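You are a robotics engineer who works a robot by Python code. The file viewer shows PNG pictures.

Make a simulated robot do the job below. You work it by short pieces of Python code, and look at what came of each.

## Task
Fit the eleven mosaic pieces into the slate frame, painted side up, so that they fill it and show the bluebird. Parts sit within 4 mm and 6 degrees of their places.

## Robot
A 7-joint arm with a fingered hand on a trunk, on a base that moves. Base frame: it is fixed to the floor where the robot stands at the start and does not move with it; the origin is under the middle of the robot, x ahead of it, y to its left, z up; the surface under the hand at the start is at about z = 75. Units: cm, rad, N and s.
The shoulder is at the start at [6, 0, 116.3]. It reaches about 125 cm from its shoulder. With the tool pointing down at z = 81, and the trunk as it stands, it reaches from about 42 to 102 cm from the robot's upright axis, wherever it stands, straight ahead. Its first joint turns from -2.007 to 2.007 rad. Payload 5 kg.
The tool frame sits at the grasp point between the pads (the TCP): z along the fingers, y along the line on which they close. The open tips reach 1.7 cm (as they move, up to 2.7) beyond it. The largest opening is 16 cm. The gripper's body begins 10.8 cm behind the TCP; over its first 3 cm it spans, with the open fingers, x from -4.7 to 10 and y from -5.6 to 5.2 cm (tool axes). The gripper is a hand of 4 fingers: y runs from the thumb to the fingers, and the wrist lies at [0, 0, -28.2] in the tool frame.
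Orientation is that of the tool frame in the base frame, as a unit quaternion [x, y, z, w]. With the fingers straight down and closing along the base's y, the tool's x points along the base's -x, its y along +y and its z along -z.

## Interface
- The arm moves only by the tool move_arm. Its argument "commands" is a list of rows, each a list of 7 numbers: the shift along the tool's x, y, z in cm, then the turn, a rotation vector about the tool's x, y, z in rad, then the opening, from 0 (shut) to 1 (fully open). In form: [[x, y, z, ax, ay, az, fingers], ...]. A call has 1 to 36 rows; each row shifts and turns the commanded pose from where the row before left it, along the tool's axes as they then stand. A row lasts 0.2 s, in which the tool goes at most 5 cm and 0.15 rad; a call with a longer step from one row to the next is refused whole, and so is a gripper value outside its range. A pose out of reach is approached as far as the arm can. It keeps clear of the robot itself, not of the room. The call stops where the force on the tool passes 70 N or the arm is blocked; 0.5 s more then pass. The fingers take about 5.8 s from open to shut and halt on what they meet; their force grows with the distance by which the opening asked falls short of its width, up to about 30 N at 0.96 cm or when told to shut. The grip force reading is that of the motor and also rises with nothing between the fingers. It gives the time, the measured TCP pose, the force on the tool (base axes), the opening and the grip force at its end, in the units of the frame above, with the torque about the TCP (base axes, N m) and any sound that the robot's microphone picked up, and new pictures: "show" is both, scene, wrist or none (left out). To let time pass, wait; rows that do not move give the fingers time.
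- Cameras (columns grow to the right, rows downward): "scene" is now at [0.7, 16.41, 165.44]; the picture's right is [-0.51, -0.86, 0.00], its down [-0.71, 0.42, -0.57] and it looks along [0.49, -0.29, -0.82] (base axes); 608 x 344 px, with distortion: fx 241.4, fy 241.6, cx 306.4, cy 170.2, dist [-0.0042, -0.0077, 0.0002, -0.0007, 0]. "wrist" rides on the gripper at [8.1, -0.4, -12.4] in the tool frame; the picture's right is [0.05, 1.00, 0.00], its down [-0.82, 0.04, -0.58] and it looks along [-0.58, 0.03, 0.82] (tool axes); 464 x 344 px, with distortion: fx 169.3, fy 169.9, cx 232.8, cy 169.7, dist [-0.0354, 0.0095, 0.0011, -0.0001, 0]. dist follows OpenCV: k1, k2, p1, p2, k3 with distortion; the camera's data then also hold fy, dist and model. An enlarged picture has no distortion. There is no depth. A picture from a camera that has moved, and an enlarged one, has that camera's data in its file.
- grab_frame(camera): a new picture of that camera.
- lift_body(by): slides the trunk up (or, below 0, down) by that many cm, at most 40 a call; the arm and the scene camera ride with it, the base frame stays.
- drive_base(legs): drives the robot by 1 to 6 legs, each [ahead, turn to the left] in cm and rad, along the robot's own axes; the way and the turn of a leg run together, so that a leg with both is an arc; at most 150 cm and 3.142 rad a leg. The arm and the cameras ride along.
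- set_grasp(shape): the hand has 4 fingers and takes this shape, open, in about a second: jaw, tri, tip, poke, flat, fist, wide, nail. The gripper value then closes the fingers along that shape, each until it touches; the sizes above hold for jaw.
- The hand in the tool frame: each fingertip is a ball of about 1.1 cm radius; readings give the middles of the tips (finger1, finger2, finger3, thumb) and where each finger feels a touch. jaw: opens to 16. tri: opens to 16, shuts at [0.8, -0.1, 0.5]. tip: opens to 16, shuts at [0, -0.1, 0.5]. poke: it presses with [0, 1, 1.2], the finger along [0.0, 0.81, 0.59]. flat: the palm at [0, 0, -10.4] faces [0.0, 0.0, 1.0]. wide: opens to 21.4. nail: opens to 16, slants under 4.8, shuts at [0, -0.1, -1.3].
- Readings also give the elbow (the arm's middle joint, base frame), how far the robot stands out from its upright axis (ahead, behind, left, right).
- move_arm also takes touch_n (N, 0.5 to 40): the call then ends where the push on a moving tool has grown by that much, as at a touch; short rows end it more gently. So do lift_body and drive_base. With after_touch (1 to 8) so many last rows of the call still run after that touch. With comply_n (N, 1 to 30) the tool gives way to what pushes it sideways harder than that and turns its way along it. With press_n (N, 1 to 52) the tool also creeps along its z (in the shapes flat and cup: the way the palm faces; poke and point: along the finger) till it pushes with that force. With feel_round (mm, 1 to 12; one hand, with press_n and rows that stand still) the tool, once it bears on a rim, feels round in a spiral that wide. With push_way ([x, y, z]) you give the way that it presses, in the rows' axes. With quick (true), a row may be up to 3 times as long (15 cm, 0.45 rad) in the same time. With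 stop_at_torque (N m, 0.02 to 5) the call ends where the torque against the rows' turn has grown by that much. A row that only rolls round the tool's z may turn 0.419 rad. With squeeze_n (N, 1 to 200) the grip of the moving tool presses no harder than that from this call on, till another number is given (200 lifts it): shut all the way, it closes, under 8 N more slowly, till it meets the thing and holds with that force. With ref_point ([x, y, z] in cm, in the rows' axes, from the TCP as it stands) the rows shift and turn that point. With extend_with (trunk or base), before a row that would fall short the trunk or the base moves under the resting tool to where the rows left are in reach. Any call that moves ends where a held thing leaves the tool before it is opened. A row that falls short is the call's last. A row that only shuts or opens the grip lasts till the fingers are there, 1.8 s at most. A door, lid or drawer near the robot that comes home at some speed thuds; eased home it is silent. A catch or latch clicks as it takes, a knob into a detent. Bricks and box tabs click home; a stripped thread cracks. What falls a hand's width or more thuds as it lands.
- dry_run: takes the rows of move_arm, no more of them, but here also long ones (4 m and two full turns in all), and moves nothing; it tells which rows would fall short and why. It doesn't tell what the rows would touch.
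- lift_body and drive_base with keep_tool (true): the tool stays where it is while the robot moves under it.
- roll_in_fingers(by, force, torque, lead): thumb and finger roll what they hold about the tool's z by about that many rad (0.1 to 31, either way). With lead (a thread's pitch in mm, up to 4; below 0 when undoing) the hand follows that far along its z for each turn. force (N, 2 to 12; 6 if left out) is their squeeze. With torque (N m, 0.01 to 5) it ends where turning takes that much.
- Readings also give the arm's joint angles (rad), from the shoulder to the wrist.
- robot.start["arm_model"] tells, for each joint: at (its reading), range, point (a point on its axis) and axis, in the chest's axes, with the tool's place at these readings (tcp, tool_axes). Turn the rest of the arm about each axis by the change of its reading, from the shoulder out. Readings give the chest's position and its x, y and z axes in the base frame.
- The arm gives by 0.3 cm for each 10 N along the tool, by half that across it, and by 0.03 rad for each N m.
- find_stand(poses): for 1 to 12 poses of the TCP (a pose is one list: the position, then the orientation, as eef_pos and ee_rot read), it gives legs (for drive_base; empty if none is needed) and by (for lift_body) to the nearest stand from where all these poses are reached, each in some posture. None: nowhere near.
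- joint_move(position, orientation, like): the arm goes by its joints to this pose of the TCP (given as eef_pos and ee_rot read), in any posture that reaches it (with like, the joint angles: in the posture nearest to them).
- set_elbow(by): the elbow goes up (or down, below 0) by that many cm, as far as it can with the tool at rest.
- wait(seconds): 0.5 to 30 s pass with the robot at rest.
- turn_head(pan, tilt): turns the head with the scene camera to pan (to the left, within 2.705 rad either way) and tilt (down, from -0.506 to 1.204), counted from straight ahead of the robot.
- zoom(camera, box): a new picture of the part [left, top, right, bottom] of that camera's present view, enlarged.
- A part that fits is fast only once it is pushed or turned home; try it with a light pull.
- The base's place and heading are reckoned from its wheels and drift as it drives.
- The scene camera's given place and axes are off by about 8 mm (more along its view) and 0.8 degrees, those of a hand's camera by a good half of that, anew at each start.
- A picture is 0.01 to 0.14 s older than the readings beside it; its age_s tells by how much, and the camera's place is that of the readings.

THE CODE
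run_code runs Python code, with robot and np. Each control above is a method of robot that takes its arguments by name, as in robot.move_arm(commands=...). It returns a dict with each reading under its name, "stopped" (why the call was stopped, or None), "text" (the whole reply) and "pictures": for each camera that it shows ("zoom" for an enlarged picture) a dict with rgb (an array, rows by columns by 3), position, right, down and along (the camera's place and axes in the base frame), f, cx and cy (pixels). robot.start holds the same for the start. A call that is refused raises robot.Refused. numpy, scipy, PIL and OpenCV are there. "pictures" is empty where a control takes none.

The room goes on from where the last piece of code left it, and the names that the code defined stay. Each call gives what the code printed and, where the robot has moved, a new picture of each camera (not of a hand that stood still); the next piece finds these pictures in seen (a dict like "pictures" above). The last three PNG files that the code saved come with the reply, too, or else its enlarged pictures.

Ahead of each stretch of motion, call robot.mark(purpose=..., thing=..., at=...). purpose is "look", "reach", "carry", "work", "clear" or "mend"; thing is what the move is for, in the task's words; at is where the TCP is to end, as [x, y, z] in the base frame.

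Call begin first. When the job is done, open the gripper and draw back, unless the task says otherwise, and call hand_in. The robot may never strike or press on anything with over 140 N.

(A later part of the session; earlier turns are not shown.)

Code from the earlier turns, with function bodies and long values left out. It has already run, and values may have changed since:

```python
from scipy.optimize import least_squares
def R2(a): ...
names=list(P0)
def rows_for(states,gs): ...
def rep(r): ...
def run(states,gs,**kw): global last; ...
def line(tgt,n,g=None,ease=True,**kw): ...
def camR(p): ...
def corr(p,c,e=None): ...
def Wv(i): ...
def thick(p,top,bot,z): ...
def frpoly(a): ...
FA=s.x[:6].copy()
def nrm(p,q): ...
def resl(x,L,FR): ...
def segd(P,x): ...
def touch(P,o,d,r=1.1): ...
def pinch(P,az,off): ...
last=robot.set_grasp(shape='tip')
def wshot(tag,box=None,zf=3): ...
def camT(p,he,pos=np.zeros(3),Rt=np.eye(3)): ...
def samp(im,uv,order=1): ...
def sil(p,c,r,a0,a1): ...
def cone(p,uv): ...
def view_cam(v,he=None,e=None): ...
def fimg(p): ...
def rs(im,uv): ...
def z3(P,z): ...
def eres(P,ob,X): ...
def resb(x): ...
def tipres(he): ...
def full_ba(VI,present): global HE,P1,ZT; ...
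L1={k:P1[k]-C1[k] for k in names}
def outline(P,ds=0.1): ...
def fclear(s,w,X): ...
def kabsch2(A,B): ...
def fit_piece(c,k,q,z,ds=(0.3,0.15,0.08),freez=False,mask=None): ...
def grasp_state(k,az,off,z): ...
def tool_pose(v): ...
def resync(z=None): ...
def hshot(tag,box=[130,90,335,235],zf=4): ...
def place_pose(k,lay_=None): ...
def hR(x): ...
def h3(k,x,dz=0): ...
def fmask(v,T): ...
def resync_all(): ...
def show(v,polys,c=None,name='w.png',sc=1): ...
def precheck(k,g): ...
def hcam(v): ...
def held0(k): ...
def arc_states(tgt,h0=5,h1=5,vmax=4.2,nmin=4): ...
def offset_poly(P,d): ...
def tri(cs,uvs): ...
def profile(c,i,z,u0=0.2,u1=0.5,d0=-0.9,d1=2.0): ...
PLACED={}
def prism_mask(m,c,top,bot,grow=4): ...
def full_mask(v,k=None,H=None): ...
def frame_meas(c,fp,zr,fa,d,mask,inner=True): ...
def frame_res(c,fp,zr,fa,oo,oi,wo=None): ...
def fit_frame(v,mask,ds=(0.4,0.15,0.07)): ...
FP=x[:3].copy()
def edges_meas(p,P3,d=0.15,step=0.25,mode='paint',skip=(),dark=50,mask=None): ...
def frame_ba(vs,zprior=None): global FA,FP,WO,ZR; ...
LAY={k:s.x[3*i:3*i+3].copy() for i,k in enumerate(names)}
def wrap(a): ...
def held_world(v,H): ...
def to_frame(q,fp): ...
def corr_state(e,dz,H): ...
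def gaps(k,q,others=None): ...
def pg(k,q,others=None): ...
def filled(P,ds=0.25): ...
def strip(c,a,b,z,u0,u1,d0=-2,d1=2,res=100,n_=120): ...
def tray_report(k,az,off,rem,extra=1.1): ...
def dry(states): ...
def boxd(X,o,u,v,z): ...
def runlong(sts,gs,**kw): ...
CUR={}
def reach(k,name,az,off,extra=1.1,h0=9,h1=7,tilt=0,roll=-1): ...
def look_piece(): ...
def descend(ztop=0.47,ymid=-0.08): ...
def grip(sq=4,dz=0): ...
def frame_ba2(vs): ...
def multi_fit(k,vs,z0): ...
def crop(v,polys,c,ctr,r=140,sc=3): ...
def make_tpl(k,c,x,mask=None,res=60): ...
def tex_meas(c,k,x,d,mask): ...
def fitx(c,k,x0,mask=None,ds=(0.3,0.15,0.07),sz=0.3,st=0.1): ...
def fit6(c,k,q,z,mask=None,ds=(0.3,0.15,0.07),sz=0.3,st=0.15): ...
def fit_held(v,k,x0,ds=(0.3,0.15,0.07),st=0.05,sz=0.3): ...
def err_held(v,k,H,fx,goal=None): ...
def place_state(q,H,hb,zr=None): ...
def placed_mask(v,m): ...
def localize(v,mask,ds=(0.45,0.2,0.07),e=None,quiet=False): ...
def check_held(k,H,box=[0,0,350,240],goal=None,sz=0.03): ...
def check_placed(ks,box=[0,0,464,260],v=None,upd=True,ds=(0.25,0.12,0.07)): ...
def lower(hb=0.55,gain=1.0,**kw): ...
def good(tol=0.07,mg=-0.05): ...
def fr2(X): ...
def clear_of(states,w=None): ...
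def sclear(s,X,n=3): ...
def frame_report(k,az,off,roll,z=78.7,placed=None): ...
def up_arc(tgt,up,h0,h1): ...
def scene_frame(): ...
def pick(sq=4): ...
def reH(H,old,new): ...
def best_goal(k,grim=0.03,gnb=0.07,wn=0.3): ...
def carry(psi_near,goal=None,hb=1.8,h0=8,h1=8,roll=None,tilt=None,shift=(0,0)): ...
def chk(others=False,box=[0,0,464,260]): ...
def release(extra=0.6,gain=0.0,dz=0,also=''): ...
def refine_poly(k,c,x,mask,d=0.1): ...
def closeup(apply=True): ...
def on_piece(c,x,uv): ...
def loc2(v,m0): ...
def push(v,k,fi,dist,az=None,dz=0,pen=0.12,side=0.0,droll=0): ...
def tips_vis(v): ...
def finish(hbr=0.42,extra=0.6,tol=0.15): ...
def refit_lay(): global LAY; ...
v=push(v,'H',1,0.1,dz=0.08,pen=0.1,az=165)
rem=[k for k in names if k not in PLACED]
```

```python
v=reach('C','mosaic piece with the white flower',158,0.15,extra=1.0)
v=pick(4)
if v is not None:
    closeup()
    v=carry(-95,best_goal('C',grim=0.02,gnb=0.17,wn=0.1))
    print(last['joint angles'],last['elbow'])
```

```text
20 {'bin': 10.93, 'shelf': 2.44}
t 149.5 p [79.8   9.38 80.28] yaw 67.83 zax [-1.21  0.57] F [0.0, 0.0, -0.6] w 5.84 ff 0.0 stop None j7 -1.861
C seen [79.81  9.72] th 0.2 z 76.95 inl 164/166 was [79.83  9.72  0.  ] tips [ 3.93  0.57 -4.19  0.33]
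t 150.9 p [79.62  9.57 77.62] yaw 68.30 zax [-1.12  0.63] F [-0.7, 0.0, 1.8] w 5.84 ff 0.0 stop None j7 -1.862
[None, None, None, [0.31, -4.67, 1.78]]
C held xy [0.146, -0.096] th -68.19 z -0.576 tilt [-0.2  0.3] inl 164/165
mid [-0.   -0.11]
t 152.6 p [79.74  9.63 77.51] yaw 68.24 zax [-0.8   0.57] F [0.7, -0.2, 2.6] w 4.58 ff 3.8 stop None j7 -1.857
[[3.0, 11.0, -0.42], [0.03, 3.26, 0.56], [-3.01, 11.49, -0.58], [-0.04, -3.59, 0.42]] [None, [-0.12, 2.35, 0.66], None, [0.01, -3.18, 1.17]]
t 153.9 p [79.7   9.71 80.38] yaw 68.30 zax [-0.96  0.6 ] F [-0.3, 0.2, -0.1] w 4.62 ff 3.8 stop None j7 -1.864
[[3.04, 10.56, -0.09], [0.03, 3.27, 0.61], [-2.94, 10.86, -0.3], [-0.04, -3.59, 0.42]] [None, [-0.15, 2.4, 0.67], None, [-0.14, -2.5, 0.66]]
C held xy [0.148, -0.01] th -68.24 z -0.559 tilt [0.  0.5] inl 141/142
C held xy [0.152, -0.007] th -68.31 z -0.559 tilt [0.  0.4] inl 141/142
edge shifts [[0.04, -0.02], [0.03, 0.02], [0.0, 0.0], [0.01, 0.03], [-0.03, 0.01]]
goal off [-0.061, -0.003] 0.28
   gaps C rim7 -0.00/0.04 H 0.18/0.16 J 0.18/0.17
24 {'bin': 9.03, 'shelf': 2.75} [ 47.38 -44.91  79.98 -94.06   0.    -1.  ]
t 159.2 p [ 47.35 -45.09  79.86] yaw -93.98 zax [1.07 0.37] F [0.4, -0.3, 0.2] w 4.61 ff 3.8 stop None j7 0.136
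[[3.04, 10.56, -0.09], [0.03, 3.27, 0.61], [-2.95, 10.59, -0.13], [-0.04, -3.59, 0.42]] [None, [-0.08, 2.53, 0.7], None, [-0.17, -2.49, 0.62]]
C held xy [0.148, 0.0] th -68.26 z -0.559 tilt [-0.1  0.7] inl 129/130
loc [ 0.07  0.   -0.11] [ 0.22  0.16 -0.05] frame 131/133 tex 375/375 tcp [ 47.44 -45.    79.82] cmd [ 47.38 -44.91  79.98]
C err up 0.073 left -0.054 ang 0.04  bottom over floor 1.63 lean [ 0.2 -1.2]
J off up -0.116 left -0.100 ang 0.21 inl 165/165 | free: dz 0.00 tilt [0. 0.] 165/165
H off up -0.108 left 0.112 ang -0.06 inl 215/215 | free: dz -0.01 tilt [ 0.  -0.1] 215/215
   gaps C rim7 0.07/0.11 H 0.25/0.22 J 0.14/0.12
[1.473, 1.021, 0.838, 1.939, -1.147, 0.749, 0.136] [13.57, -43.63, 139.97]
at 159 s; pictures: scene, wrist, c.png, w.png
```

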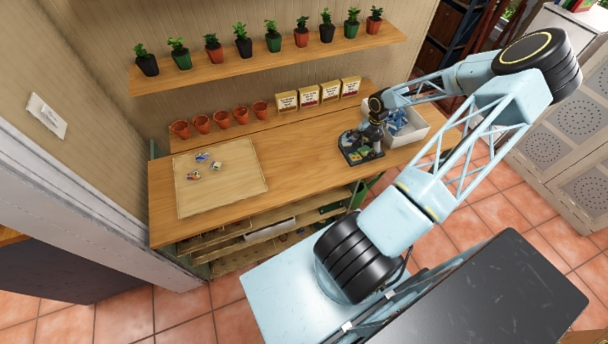

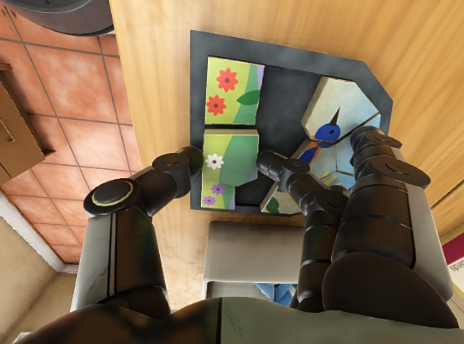

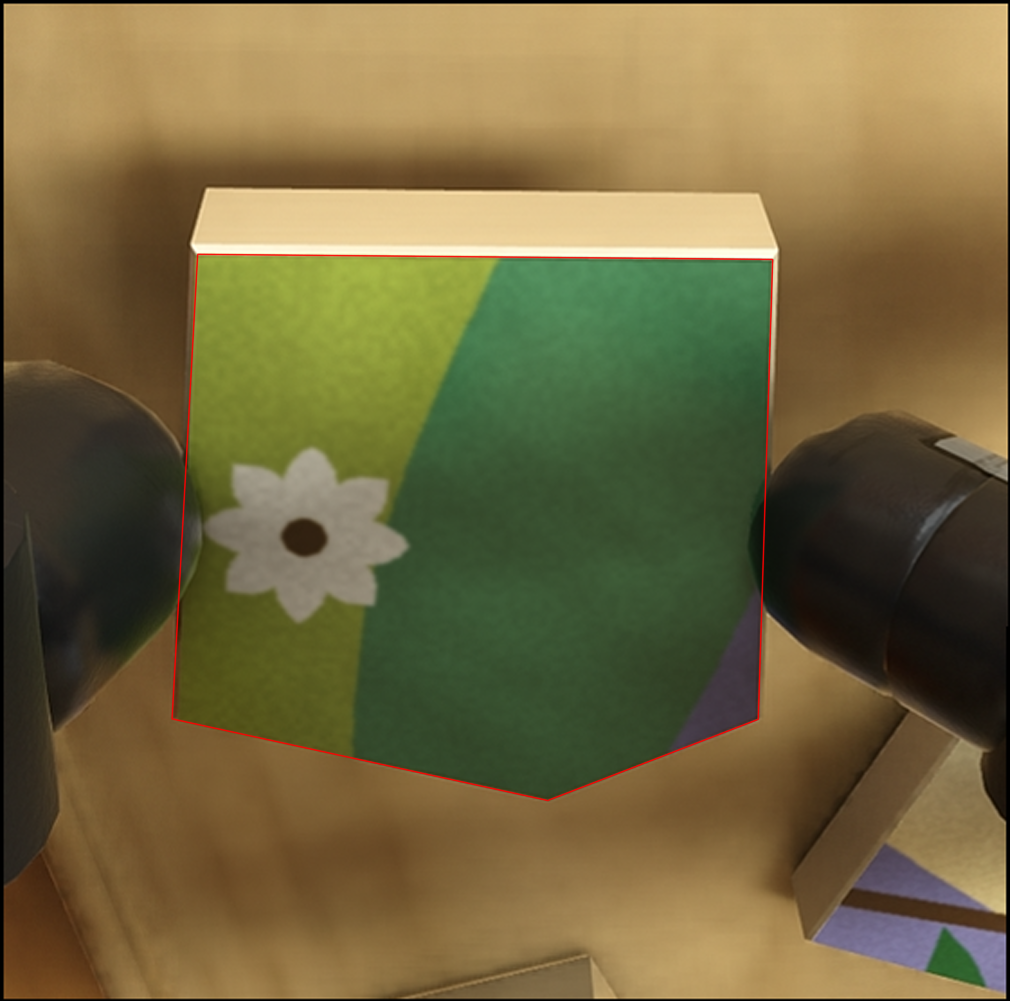

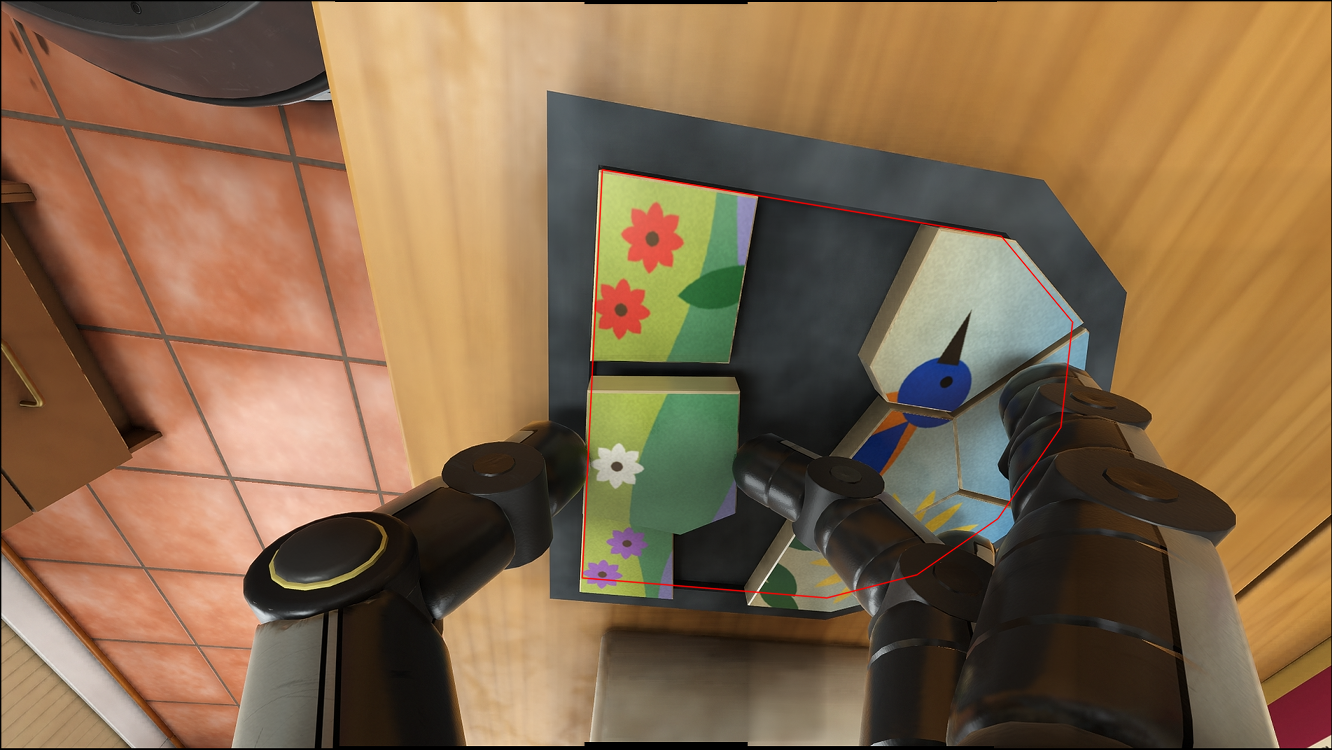

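```python
v=lower(0.58,0.7)
v=finish(0.48)
best_goal('B',gnb=0.12,wn=0.1);best_goal('D',gnb=0.2,wn=0.1)
```

```text
t 160.6 p [ 47.28 -44.92  78.74] yaw -93.81 zax [1.14 0.29] F [0.9, -0.5, -0.6] w 4.61 ff 3.6 stop None j7 0.145
[None, [-0.08, 2.49, 0.73], None, [-0.11, -2.51, 0.61]]
C held xy [0.146, 0.0] th -68.25 z -0.556 tilt [-0.1  0.7] inl 135/136
loc [ 0.02 -0.07  0.01] [ 0.2   0.17 -0.02] frame 120/120 tex 356/357 tcp [ 47.33 -44.96  78.84] cmd [ 47.33 -44.86  78.93]
C err up -0.041 left -0.037 ang 0.15  bottom over floor 0.66 lean [ 0.2 -1.1]
   gaps C rim7 -0.04/-0.01 H 0.22/0.19 J 0.14/0.12
t 162.5 p [ 47.29 -44.97  78.55] yaw -94.46 zax [1.06 0.2 ] F [-0.2, 0.5, -0.2] w 5.45 ff 0.0 stop None j7 0.157
None
loc [ 0.06  0.01 -0.05] [ 0.24  0.12 -0.13] frame 117/117 tex 378/381 tcp [ 47.39 -44.89  78.6 ] cmd [ 47.37 -44.84  78.75]
C off up 0.013 left 0.033 ang -0.09 inl 165/166 | free: dz -0.03 tilt [ 0.6 -0.1] 165/166
J off up -0.115 left -0.100 ang 0.20 inl 201/201 | free: dz 0.01 tilt [ 0. -0.] 201/201
H off up -0.108 left 0.111 ang -0.04 inl 215/215 | free: dz -0.01 tilt [ 0.1 -0.1] 215/215
   gaps C rim7 0.06/0.13 H 0.14/0.15 J 0.22/0.23
   gaps J rim6 -0.00/-0.00 rim7 -0.01/-0.05 C 0.23/0.22
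   gaps H rim0 -0.01/-0.01 rim7 -0.01/-0.01 C 0.15/0.14
goal off [-0.027, -0.041] 0.04
   gaps B rim6 0.05/0.06 G 0.08/0.09 J 0.16/0.15 C 0.09/0.09 A 0.18/0.20
goal off [0.076, -0.148] 0.27
   gaps D K 0.13/0.13 A 0.11/0.14 C 0.07/0.08
at 162 s; pictures: scene, wrist, w.png
```

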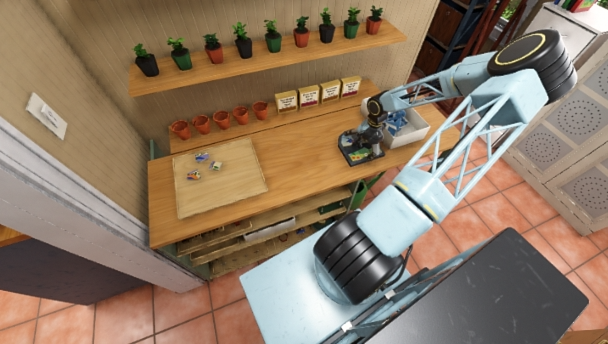

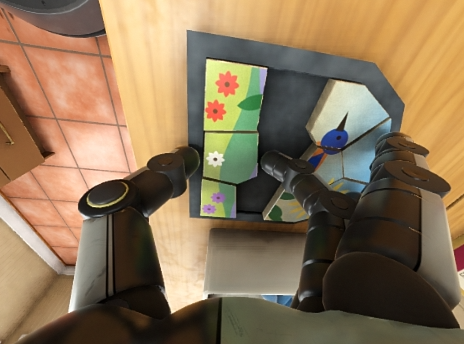

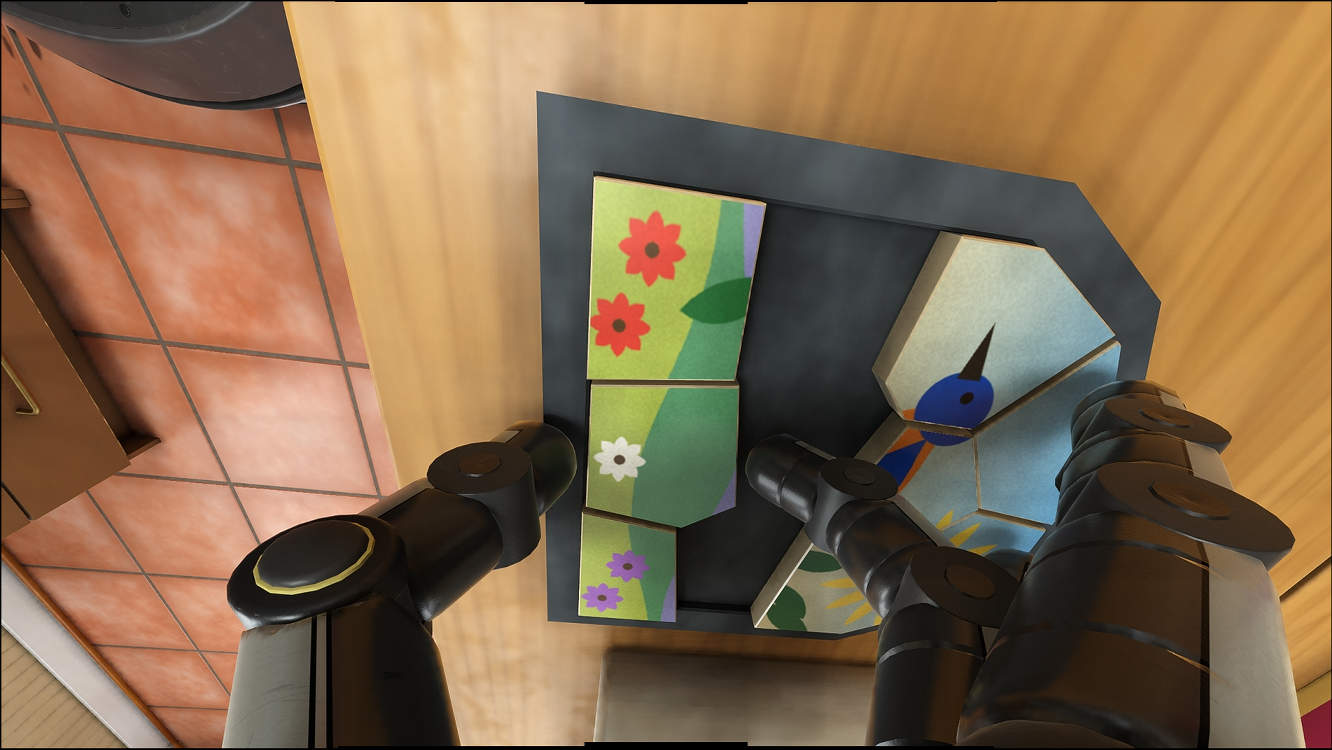

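```python
v=push(v,'C',0,0.15,dz=0.06,pen=0.1,az=175);best_goal('D',gnb=0.2,wn=1)
v=reach('B','mosaic piece with the bird tail',83,-0.13,extra=1.0)
scene_frame()
v=pick(4)
if v is not None:
    closeup()
    v=carry(-15,best_goal('B',grim=0.02,gnb=0.12,wn=0.1),roll=1,hb=1.9)
    print(last['joint angles'],last['elbow'])
```

```text
to contact 0.54 ball over top 0.48
{'bin': 8.98, 'shelf': 27.05}
t 163.5 p [ 46.8  -44.91  78.81] yaw -94.46 zax [1.06 0.2 ] F [0.8, 0.1, 0.2] w 5.5 ff 0.2 stop None j7 0.155
[None, [-0.03, 3.05, 1.31], None, None]
loc [ 0.08 -0.03 -0.1 ] [ 0.22  0.06 -0.12] frame 122/122 tex 358/362 tcp [ 46.82 -44.87  78.71] cmd [ 46.69 -44.78  78.81]
C off up -0.008 left 0.029 ang -0.11 inl 153/154 | free: dz -0.04 tilt [ 0.4 -0.1] 153/154
J off up -0.115 left -0.099 ang 0.20 inl 201/201 | free: dz 0.01 tilt [ 0.1 -0. ] 201/201
H off up -0.108 left 0.110 ang -0.04 inl 215/215 | free: dz -0.01 tilt [ 0.1 -0.1] 215/215
   gaps C rim7 0.04/0.11 H 0.14/0.15 J 0.22/0.23
   gaps J rim6 -0.00/-0.00 rim7 -0.01/-0.05 C 0.23/0.22
   gaps H rim0 -0.01/-0.01 rim7 -0.01/-0.01 C 0.15/0.14
goal off [0.047, -0.075] 0.29
   gaps D K 0.11/0.10 A 0.16/0.19 C 0.08/0.09
24 {'bin': 9.07, 'shelf': 1.24}
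t 168.8 p [83.38 21.83 80.36] yaw -7.23 zax [-0.28  1.05] F [0.6, -0.3, 0.1] w 6.81 ff 0.1 stop None j7 -0.531
B seen [83.09 22.16] th 0.2 z 76.99 inl 251/251 was [83.15 22.03  0.  ] tips [ 4.5   0.62 -4.69  0.34]
t 170.3 p [83.27 21.97 77.46] yaw -6.77 zax [-0.05  1.04] F [-0.6, 0.0, -0.2] w 6.81 ff 0.1 stop None j7 -0.531
None
B held xy [-0.061, -0.016] th 6.80 z -0.540 tilt [ 0.  -0.1] inl 251/251
mid [ 0.07 -0.13]
t 171.8 p [83.29 21.96 77.43] yaw -6.77 zax [0.16 0.79] F [-0.4, -0.2, 0.4] w 5.8 ff 4.1 stop None j7 -0.527
[[3.0, 11.3, -0.5], [0.07, 3.75, 0.54], [-3.04, 11.34, -0.51], [0.0, -4.27, 0.38]] [None, [0.06, 2.83, 0.62], None, [0.14, -3.7, 0.97]]
t 173.1 p [83.24 22.06 80.41] yaw -6.77 zax [0.07 1.14] F [0.0, 0.7, 0.7] w 5.8 ff 4.5 stop None j7 -0.532
[[3.01, 10.54, -0.09], [0.07, 3.75, 0.54], [-2.99, 10.68, -0.18], [0.0, -4.27, 0.38]] [None, [0.08, 2.97, 0.57], None, [0.08, -3.22, 0.63]]
B held xy [-0.083, -0.007] th 6.91 z -0.495 tilt [ 0.8 -0.2] inl 233/233
B held xy [-0.083, -0.004] th 6.89 z -0.492 tilt [ 0.7 -0.2] inl 233/233
edge shifts [[-0.01, -0.0], [0.0, 0.02], [0.01, 0.01], [0.01, -0.0], [-0.0, 0.0], [0.0, -0.01]]
goal off [-0.03, -0.038] 0.02
   gaps B rim6 0.04/0.06 G 0.08/0.08 J 0.15/0.15 C 0.09/0.09 A 0.19/0.20
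24 {'bin': 0.93, 'shelf': 1.63} [ 50.18 -50.38  80.02 -14.55   0.     1.  ]
t 178.4 p [ 50.18 -50.46  79.93] yaw -14.48 zax [-0.44 -0.75] F [-0.2, 0.3, -0.3] w 5.6 ff 4.2 stop None j7 -1.278
[[3.01, 10.54, -0.09], [0.04, 3.94, 0.69], [-2.99, 10.68, -0.18], [0.04, -4.2, 0.43]] [None, [0.05, 3.02, 0.7], None, [0.11, -3.08, 0.61]]
B held xy [-0.101, 0.073] th 6.86 z -0.543 tilt [-1.9  0.1] inl 232/232
loc [-0.01  0.01 -0.11] [ 0.09  0.26 -0.05] frame 59/59 tex 555/581 tcp [ 50.17 -50.41  79.86] cmd [ 50.18 -50.38  80.02]
B err up -0.028 left 0.049 ang -0.05  bottom over floor 1.70 lean [0.9 1.6]
G off up -0.021 left -0.105 ang -0.00 inl 173/173 | free: dz -0.02 tilt [-0.   0.1] 173/173
A off up 0.195 left -0.061 ang 0.18 inl 117/117 | free: dz -0.11 tilt [ 0.3 -0.2] 117/118
J off up -0.114 left -0.099 ang 0.18 inl 201/201 | free: dz 0.02 tilt [0.1 0. ] 201/201
C off up -0.075 left 0.009 ang -0.52 inl 156/157 | free: dz -0.02 tilt [0.5 0.2] 158/159
   gaps B rim6 0.09/0.11 G 0.11/0.12 J 0.13/0.13 C 0.04/0.04 A 0.17/0.19
[1.539, 1.199, 1.016, 1.773, -1.272, 0.993, -1.278] [11.32, -47.36, 132.37]
at 178 s; pictures: scene, wrist, fr.png, c.png, w.png
```

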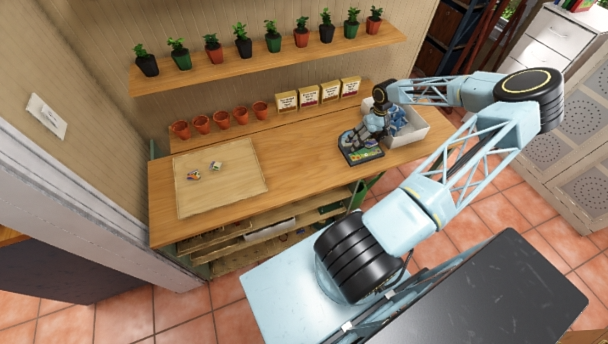

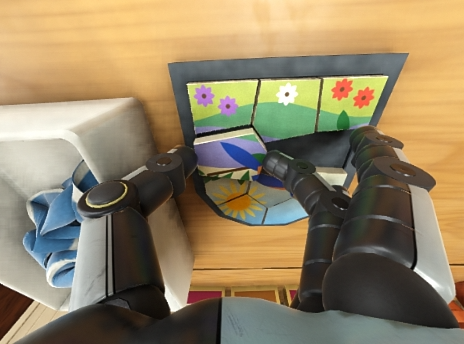

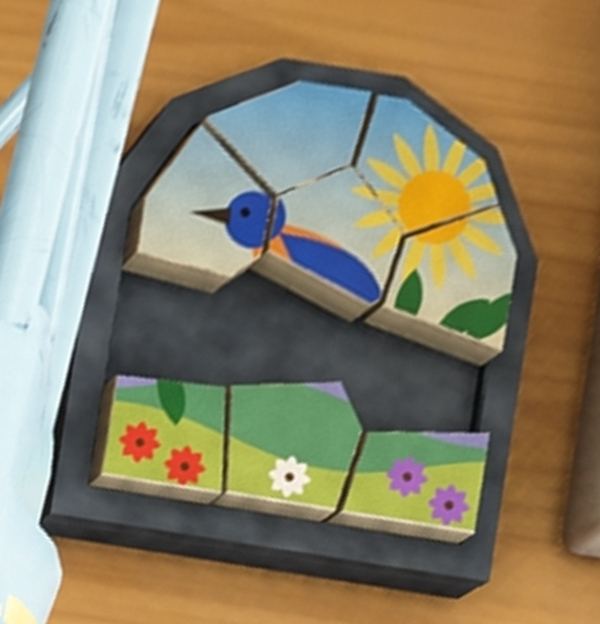

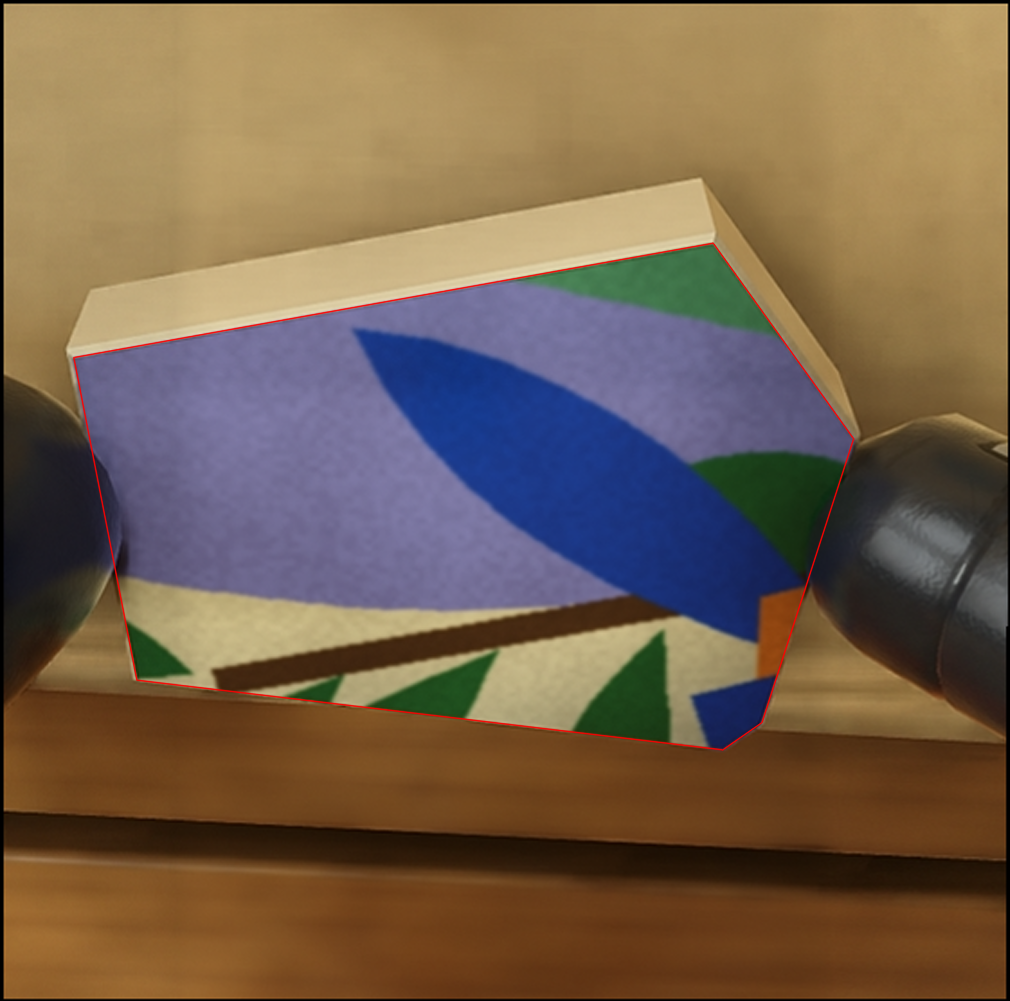

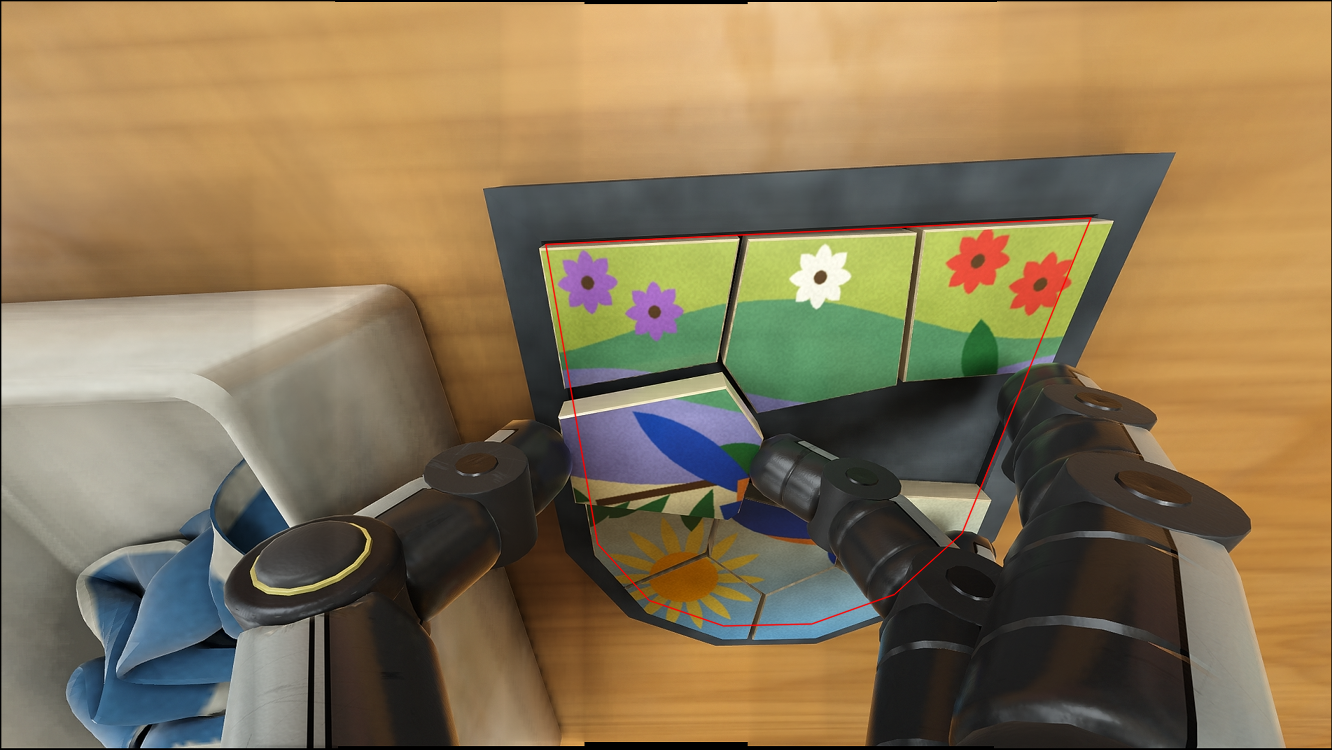

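```python
check_placed('CAGJH',v=v)
CUR['goal']=best_goal('B',grim=0.01,gnb=0.12,wn=0.1)+[-0.015,-0.02,0];pg('B',CUR['goal']);CUR['e']=CUR['q']-CUR['goal'];CUR['e'][2]=wrap(CUR['e'][2])
v=lower(0.72,0.7)
v=finish(0.7,0.5)
```

```text
C off up -0.075 left 0.009 ang -0.52 inl 156/157 | free: dz -0.02 tilt [0.5 0.2] 158/159
A off up 0.195 left -0.061 ang 0.18 inl 117/117 | free: dz -0.11 tilt [ 0.3 -0.2] 117/118
G off up -0.021 left -0.105 ang -0.00 inl 173/173 | free: dz -0.02 tilt [-0.   0.1] 173/173
J off up -0.114 left -0.099 ang 0.18 inl 201/201 | free: dz 0.02 tilt [0.1 0. ] 201/201
H off up -0.107 left 0.112 ang -0.08 inl 171/171 | free: dz -0.01 tilt [-0.1 -0. ] 171/171
   gaps C rim7 -0.05/0.06 H 0.14/0.18 J 0.17/0.21
   gaps A K 0.18/0.19 F -0.01/0.03 I -0.03/-0.05 G 0.12/0.13
   gaps G rim5 0.00/0.01 rim6 -0.05/-0.01 I 0.13/0.08 A 0.13/0.12
   gaps J rim6 -0.00/-0.00 rim7 -0.01/-0.05 C 0.21/0.18
   gaps H rim0 -0.01/-0.01 rim7 -0.01/-0.01 C 0.18/0.14
goal off [-0.027, -0.029] -0.01
   gaps B rim6 0.05/0.07 G 0.07/0.08 J 0.15/0.15 C 0.11/0.10 A 0.20/0.21
   gaps B rim6 0.03/0.05 G 0.08/0.09 J 0.13/0.14 C 0.12/0.11 A 0.23/0.24
t 179.9 p [ 50.14 -50.69  78.89] yaw -14.48 zax [-0.46 -0.87] F [-0.5, 0.4, -0.2] w 5.6 ff 4.1 stop None j7 -1.276
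[None, [0.05, 3.01, 0.7], None, [0.08, -3.13, 0.61]]
B held xy [-0.094, 0.074] th 6.87 z -0.553 tilt [-1.9  0. ] inl 226/226
loc [ 0.09  0.04 -0.1 ] [ 0.1   0.2  -0.02] frame 57/57 tex 625/627 tcp [ 50.26 -50.52  78.87] cmd [ 50.19 -50.43  79.04]
B err up 0.097 left -0.036 ang 0.02  bottom over floor 0.69 lean [0.8 1.7]
   gaps B rim6 -0.00/0.01 G -0.02/-0.01 J 0.23/0.23 C 0.20/0.19 A 0.18/0.19
t 181.5 p [ 50.16 -50.62  78.91] yaw -14.48 zax [-0.34 -0.88] F [-0.6, -0.7, -0.5] w 6.4 ff 0.0 stop None j7 -1.274
None
loc [ 0.02  0.02 -0.12] [ 0.12  0.24 -0.02] frame 62/62 tex 683/684 tcp [ 50.15 -50.48  78.85] cmd [ 50.11 -50.38  79.04]
B off up -0.119 left -0.107 ang -0.21 inl 243/243 | free: dz -0.04 tilt [0.  0.2] 242/242
G off up -0.020 left -0.105 ang 0.03 inl 236/236 | free: dz -0.01 tilt [0.1 0. ] 236/236
A off up 0.196 left -0.063 ang 0.19 inl 156/157 | free: dz -0.08 tilt [ 0.2 -0.1] 152/154
J off up -0.114 left -0.100 ang 0.17 inl 201/201 | free: dz 0.01 tilt [-0.   0.2] 201/201
C off up -0.076 left 0.008 ang -0.50 inl 165/166 | free: dz -0.03 tilt [0.5 0.1] 165/166
   gaps B rim6 -0.03/-0.00 G 0.14/0.17 J 0.04/0.06 C 0.12/0.11 A 0.32/0.33
   gaps G rim5 0.01/0.01 rim6 -0.05/-0.01 I 0.13/0.08 A 0.13/0.12 B 0.17/0.14
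   gaps A K 0.19/0.19 F -0.01/0.02 I -0.03/-0.05 G 0.12/0.13 B 0.33/0.33
   gaps J rim6 -0.01/-0.00 rim7 -0.01/-0.05 B 0.06/0.04 C 0.21/0.18
   gaps C rim7 -0.05/0.06 H 0.14/0.18 J 0.17/0.21 B 0.11/0.12
at 181 s; pictures: scene, wrist, w.png
```

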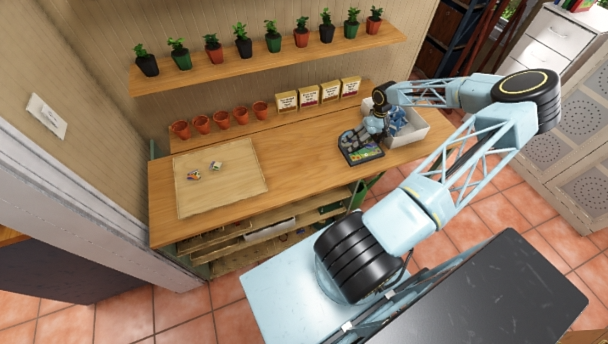

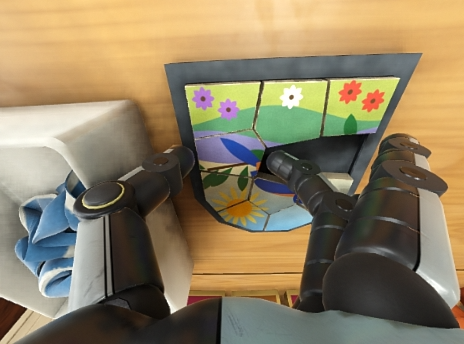

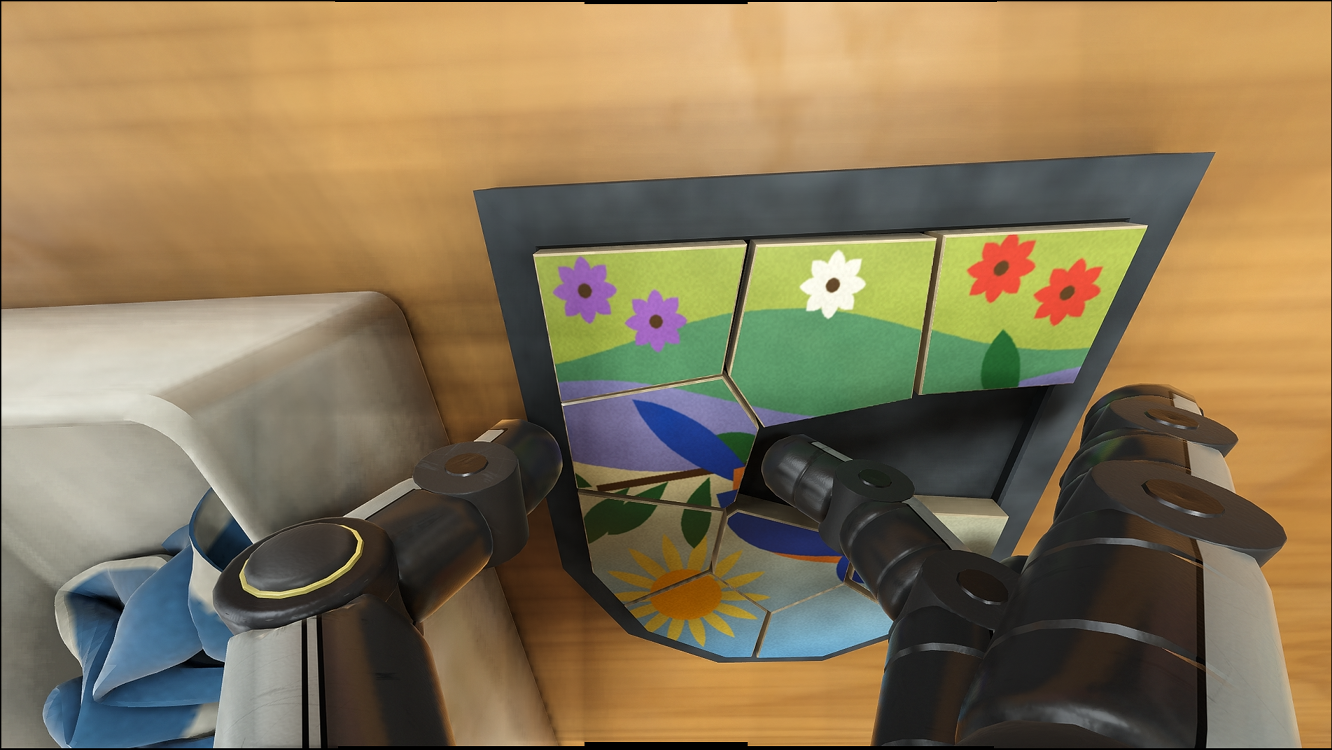

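```python
CUR['back']=np.array([0,0.05,0.1])
v=reach('E','mosaic piece with the branch',-38,0,extra=1.0)
scene_frame()
v=pick(4)
if v is not None:
    closeup()
    v=carry(-5,best_goal('E',grim=0.02,gnb=0.1,wn=0.1),hb=1.85)
    print(last['joint angles'],last['elbow'])
```

```text
23 {'bin': 0.67, 'shelf': 8.73}
t 186.6 p [75.7  17.91 80.25] yaw -127.79 zax [ 0.82 -0.37] F [0.2, -0.3, -0.6] w 5.22 ff 0.1 stop None j7 1.607
E seen [75.29 18.13] th 0.1 z 76.89 inl 208/208 was [75.44 18.14  0.  ] tips [ 3.65  0.61 -3.9   0.38]
t 187.9 p [75.34 18.06 77.52] yaw -127.79 zax [ 0.71 -0.42] F [0.1, -0.7, 1.8] w 5.22 ff 0.0 stop None j7 1.623
[None, None, None, [-0.21, -4.34, 1.88]]
E held xy [-0.031, 0.013] th 128.11 z -0.581 tilt [ 0.5 -0.2] inl 208/208
mid [-0.03 -0.02]
t 189.6 p [75.31 18.05 77.52] yaw -127.79 zax [ 0.61 -0.21] F [-0.8, 1.0, 2.2] w 3.81 ff 4.4 stop None j7 1.62
[[2.98, 11.58, -0.58], [-0.03, 2.95, 0.61], [-2.99, 11.26, -0.48], [0.02, -3.27, 0.36]] [None, [0.16, 2.02, 0.67], None, [-0.06, -2.84, 1.28]]
t 190.9 p [75.42 18.09 80.41] yaw -127.90 zax [ 0.76 -0.52] F [-0.1, -0.3, -0.6] w 3.72 ff 4.4 stop None j7 1.614
[[3.04, 10.72, -0.17], [0.02, 2.92, 0.75], [-2.97, 10.64, -0.16], [0.02, -3.27, 0.36]] [None, [0.09, 1.98, 0.7], None, [0.1, -2.25, 0.73]]
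E held xy [-0.074, -0.07] th 128.24 z -0.575 tilt [ 0.4 -0.4] inl 186/186
E held xy [-0.073, -0.067] th 128.22 z -0.576 tilt [ 0.3 -0.4] inl 184/184
edge shifts [[0.01, -0.04], [-0.01, -0.03], [-0.05, 0.02], [-0.0, -0.01]]
goal off [-0.074, 0.081] -0.0
   gaps E rim0 0.02/0.02 K 0.10/0.11 H 0.11/0.10
20 {'bin': 10.7, 'shelf': 9.23} [ 52.38 -40.23  80.05  -4.86   0.    -1.  ]
t 195.4 p [ 52.41 -40.46  80.01] yaw -4.93 zax [0.39 1.13] F [-0.1, 0.6, -0.7] w 3.72 ff 4.5 stop None j7 -1.25
[[3.04, 10.72, -0.17], [0.02, 2.92, 0.75], [-2.97, 10.64, -0.16], [0.02, -3.27, 0.36]] [None, [0.11, 2.0, 0.63], None, [0.03, -2.3, 0.71]]
E held xy [-0.074, -0.065] th 128.24 z -0.574 tilt [ 0.3 -0.4] inl 177/177
loc [ 0.02 -0.05 -0.03] [ 0.07  0.09 -0.01] frame 126/126 tex 544/544 tcp [ 52.41 -40.39  80.  ] cmd [ 52.38 -40.23  80.05]
E err up 0.065 left -0.149 ang -0.03  bottom over floor 1.80 lean [-0.5 -0.4]
K off up -0.054 left 0.093 ang 0.18 inl 100/100 | free: dz 0.01 tilt [-0.3  0.1] 100/100
H off up -0.106 left 0.112 ang -0.06 inl 215/215 | free: dz -0.01 tilt [-0.1 -0.1] 215/215
   gaps E rim0 0.17/0.17 K 0.02/0.03 H 0.16/0.16
[1.482, 1.176, 1.042, 1.916, -1.297, 0.956, -1.25] [13.86, -46.24, 133.8]
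at 195 s; pictures: scene, wrist, fr.png, c.png, w.png
```

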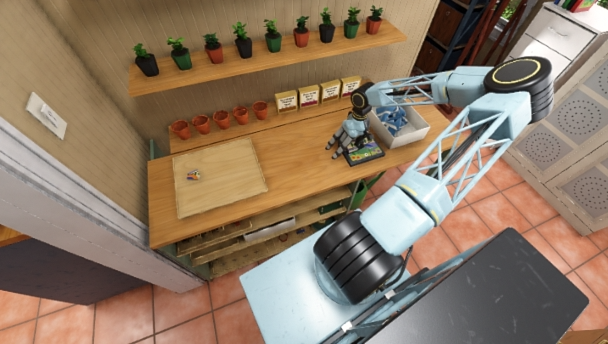

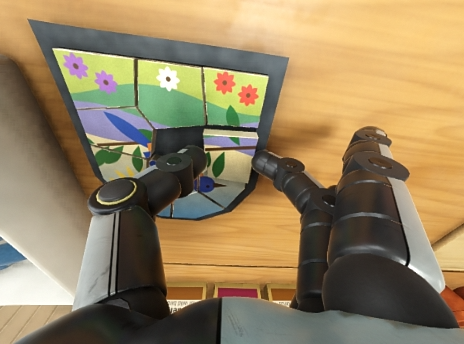

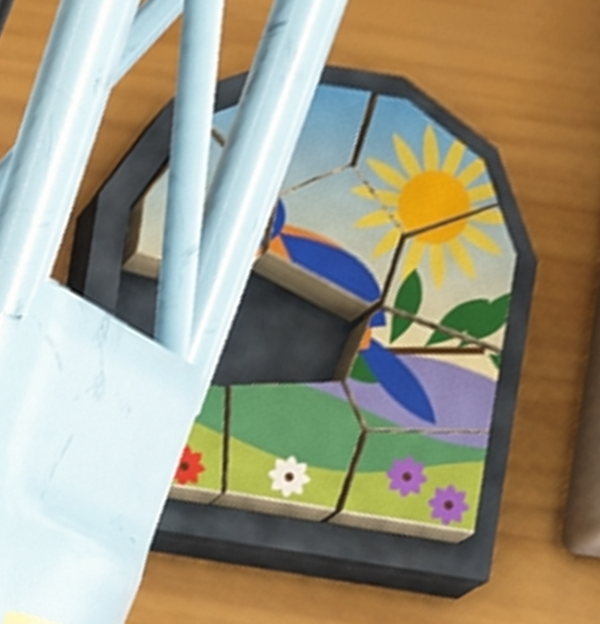

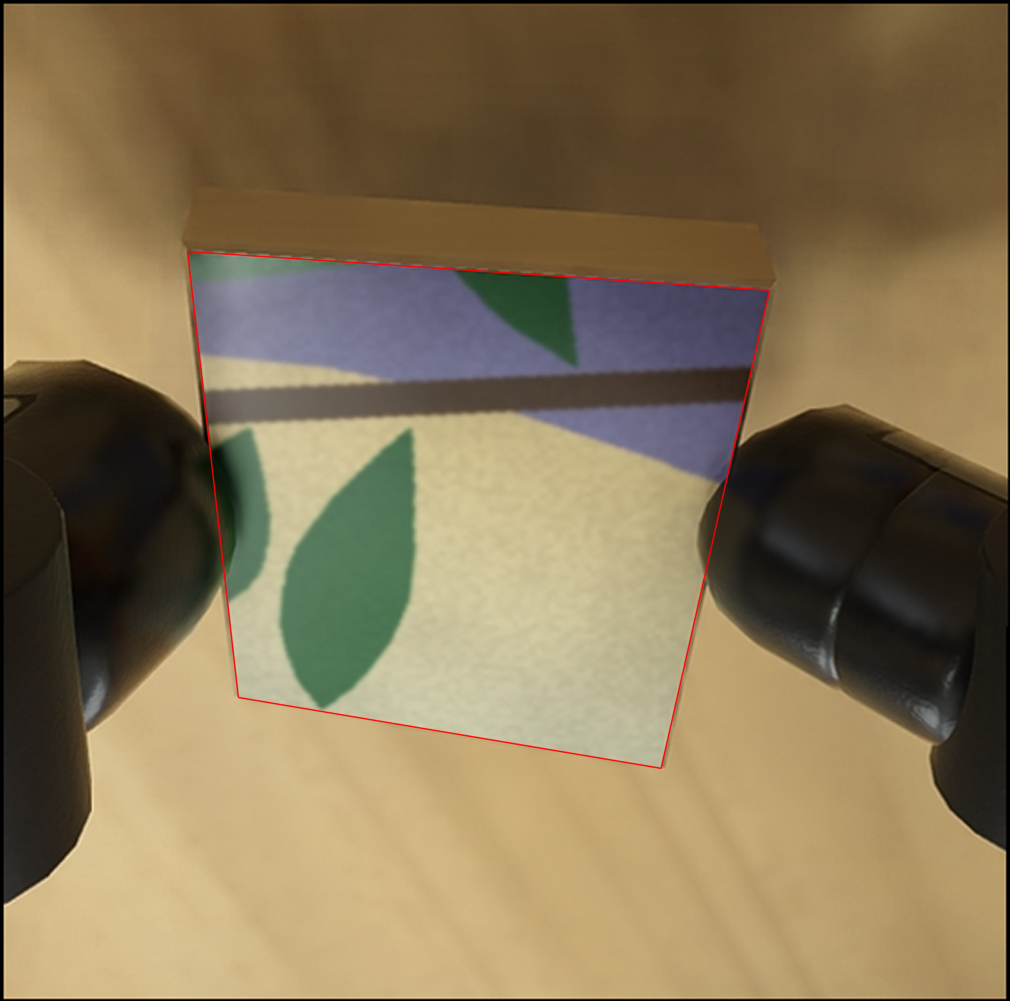

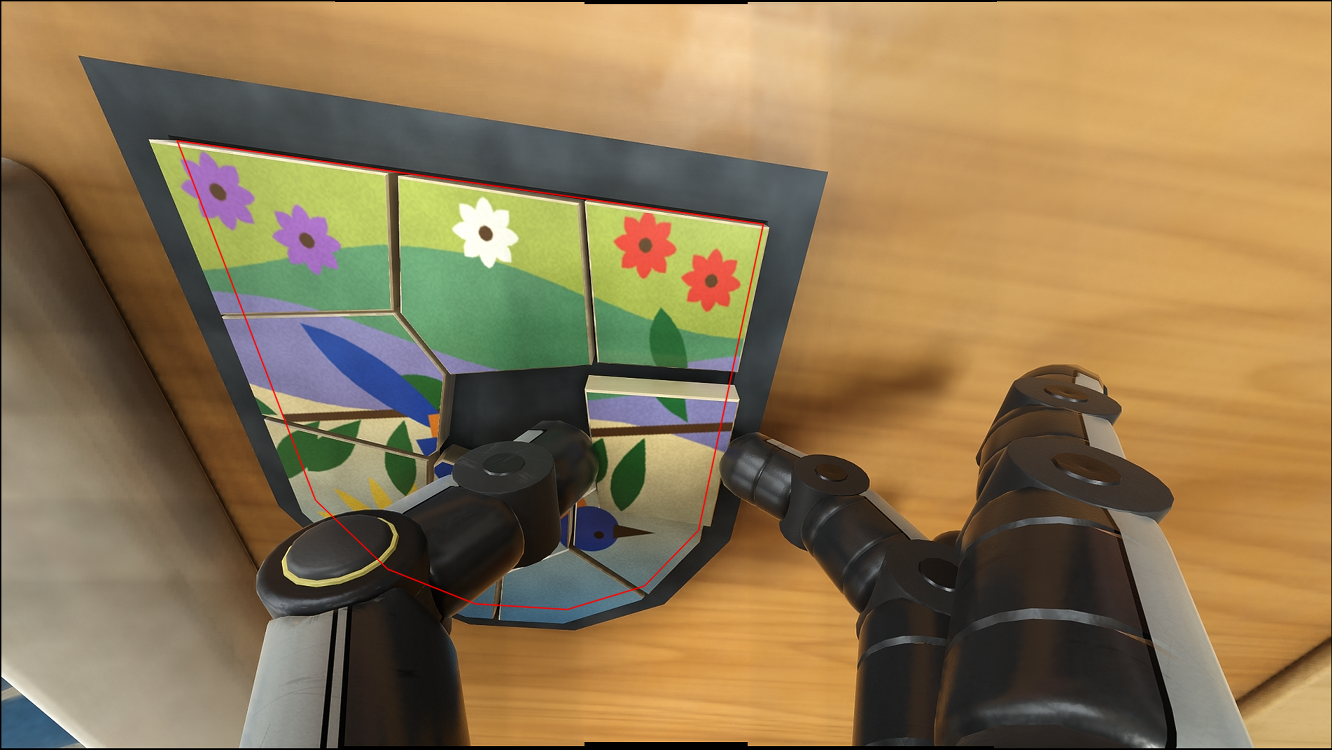

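```python
def predict(v,w=0.7):
    d=np.array([0.07,-0.05])-(tool_pose(v)[0]-v['s'][:3])[:2];CUR['e'][:2]+=w*R2(-FP[2])@d;print('predicted error',CUR['e'][:2])
predict(v)
v=lower(0.52,1.0)
v=finish(0.42,0.6)
best_goal('D',gnb=0.18,wn=0.1)
```

```text
predicted error [ 0.08 -0.06]
t 196.9 p [ 52.4  -40.19  78.64] yaw -4.93 zax [0.39 1.13] F [0.2, 0.2, 0.6] w 3.72 ff 4.2 stop None j7 -1.239
[None, [-0.01, 1.99, 0.71], None, [0.17, -2.33, 0.66]]
E held xy [-0.076, -0.065] th 128.24 z -0.572 tilt [ 0.3 -0.4] inl 184/184
loc [ 0.03 -0.05  0.02] [ 0.05  0.07 -0.04] frame 80/80 tex 538/538 tcp [ 52.38 -40.22  78.72] cmd [ 52.31 -40.15  78.77]
E err up 0.009 left 0.015 ang -0.04  bottom over floor 0.52 lean [-0.5 -0.4]
   gaps E rim0 0.00/0.01 K 0.09/0.10 H 0.12/0.11
t 198.6 p [ 52.35 -40.23  78.45] yaw -4.93 zax [0.39 1.13] F [-0.6, -0.1, 0.1] w 4.64 ff 0.0 stop None j7 -1.237
None
loc [-0.01 -0.03  0.06] [ 0.03  0.05 -0.08] frame 79/79 tex 530/533 tcp [ 52.32 -40.23  78.62] cmd [ 52.3  -40.16  78.66]
E off up -0.149 left 0.074 ang 0.15 inl 208/208 | free: dz -0.00 tilt [0.3 0. ] 208/208
K off up -0.054 left 0.093 ang 0.16 inl 130/130 | free: dz -0.00 tilt [-0.2  0. ] 128/128
H off up -0.106 left 0.113 ang -0.07 inl 215/215 | free: dz -0.01 tilt [-0.  -0.1] 215/215
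   gaps E rim0 0.03/0.02 K 0.18/0.17 H 0.04/0.02
   gaps K rim0 -0.02/-0.01 rim1 0.03/0.01 A 0.19/0.19 E 0.17/0.18 F 0.19/0.20
   gaps H rim0 -0.01/-0.01 rim7 -0.01/-0.01 C 0.18/0.14 E 0.02/0.04
goal off [0.035, -0.05] 0.14
   gaps D E 0.22/0.22 K 0.09/0.09 A 0.20/0.22 B 0.15/0.16 C 0.15/0.14
at 199 s; pictures: scene, wrist, w.png
```

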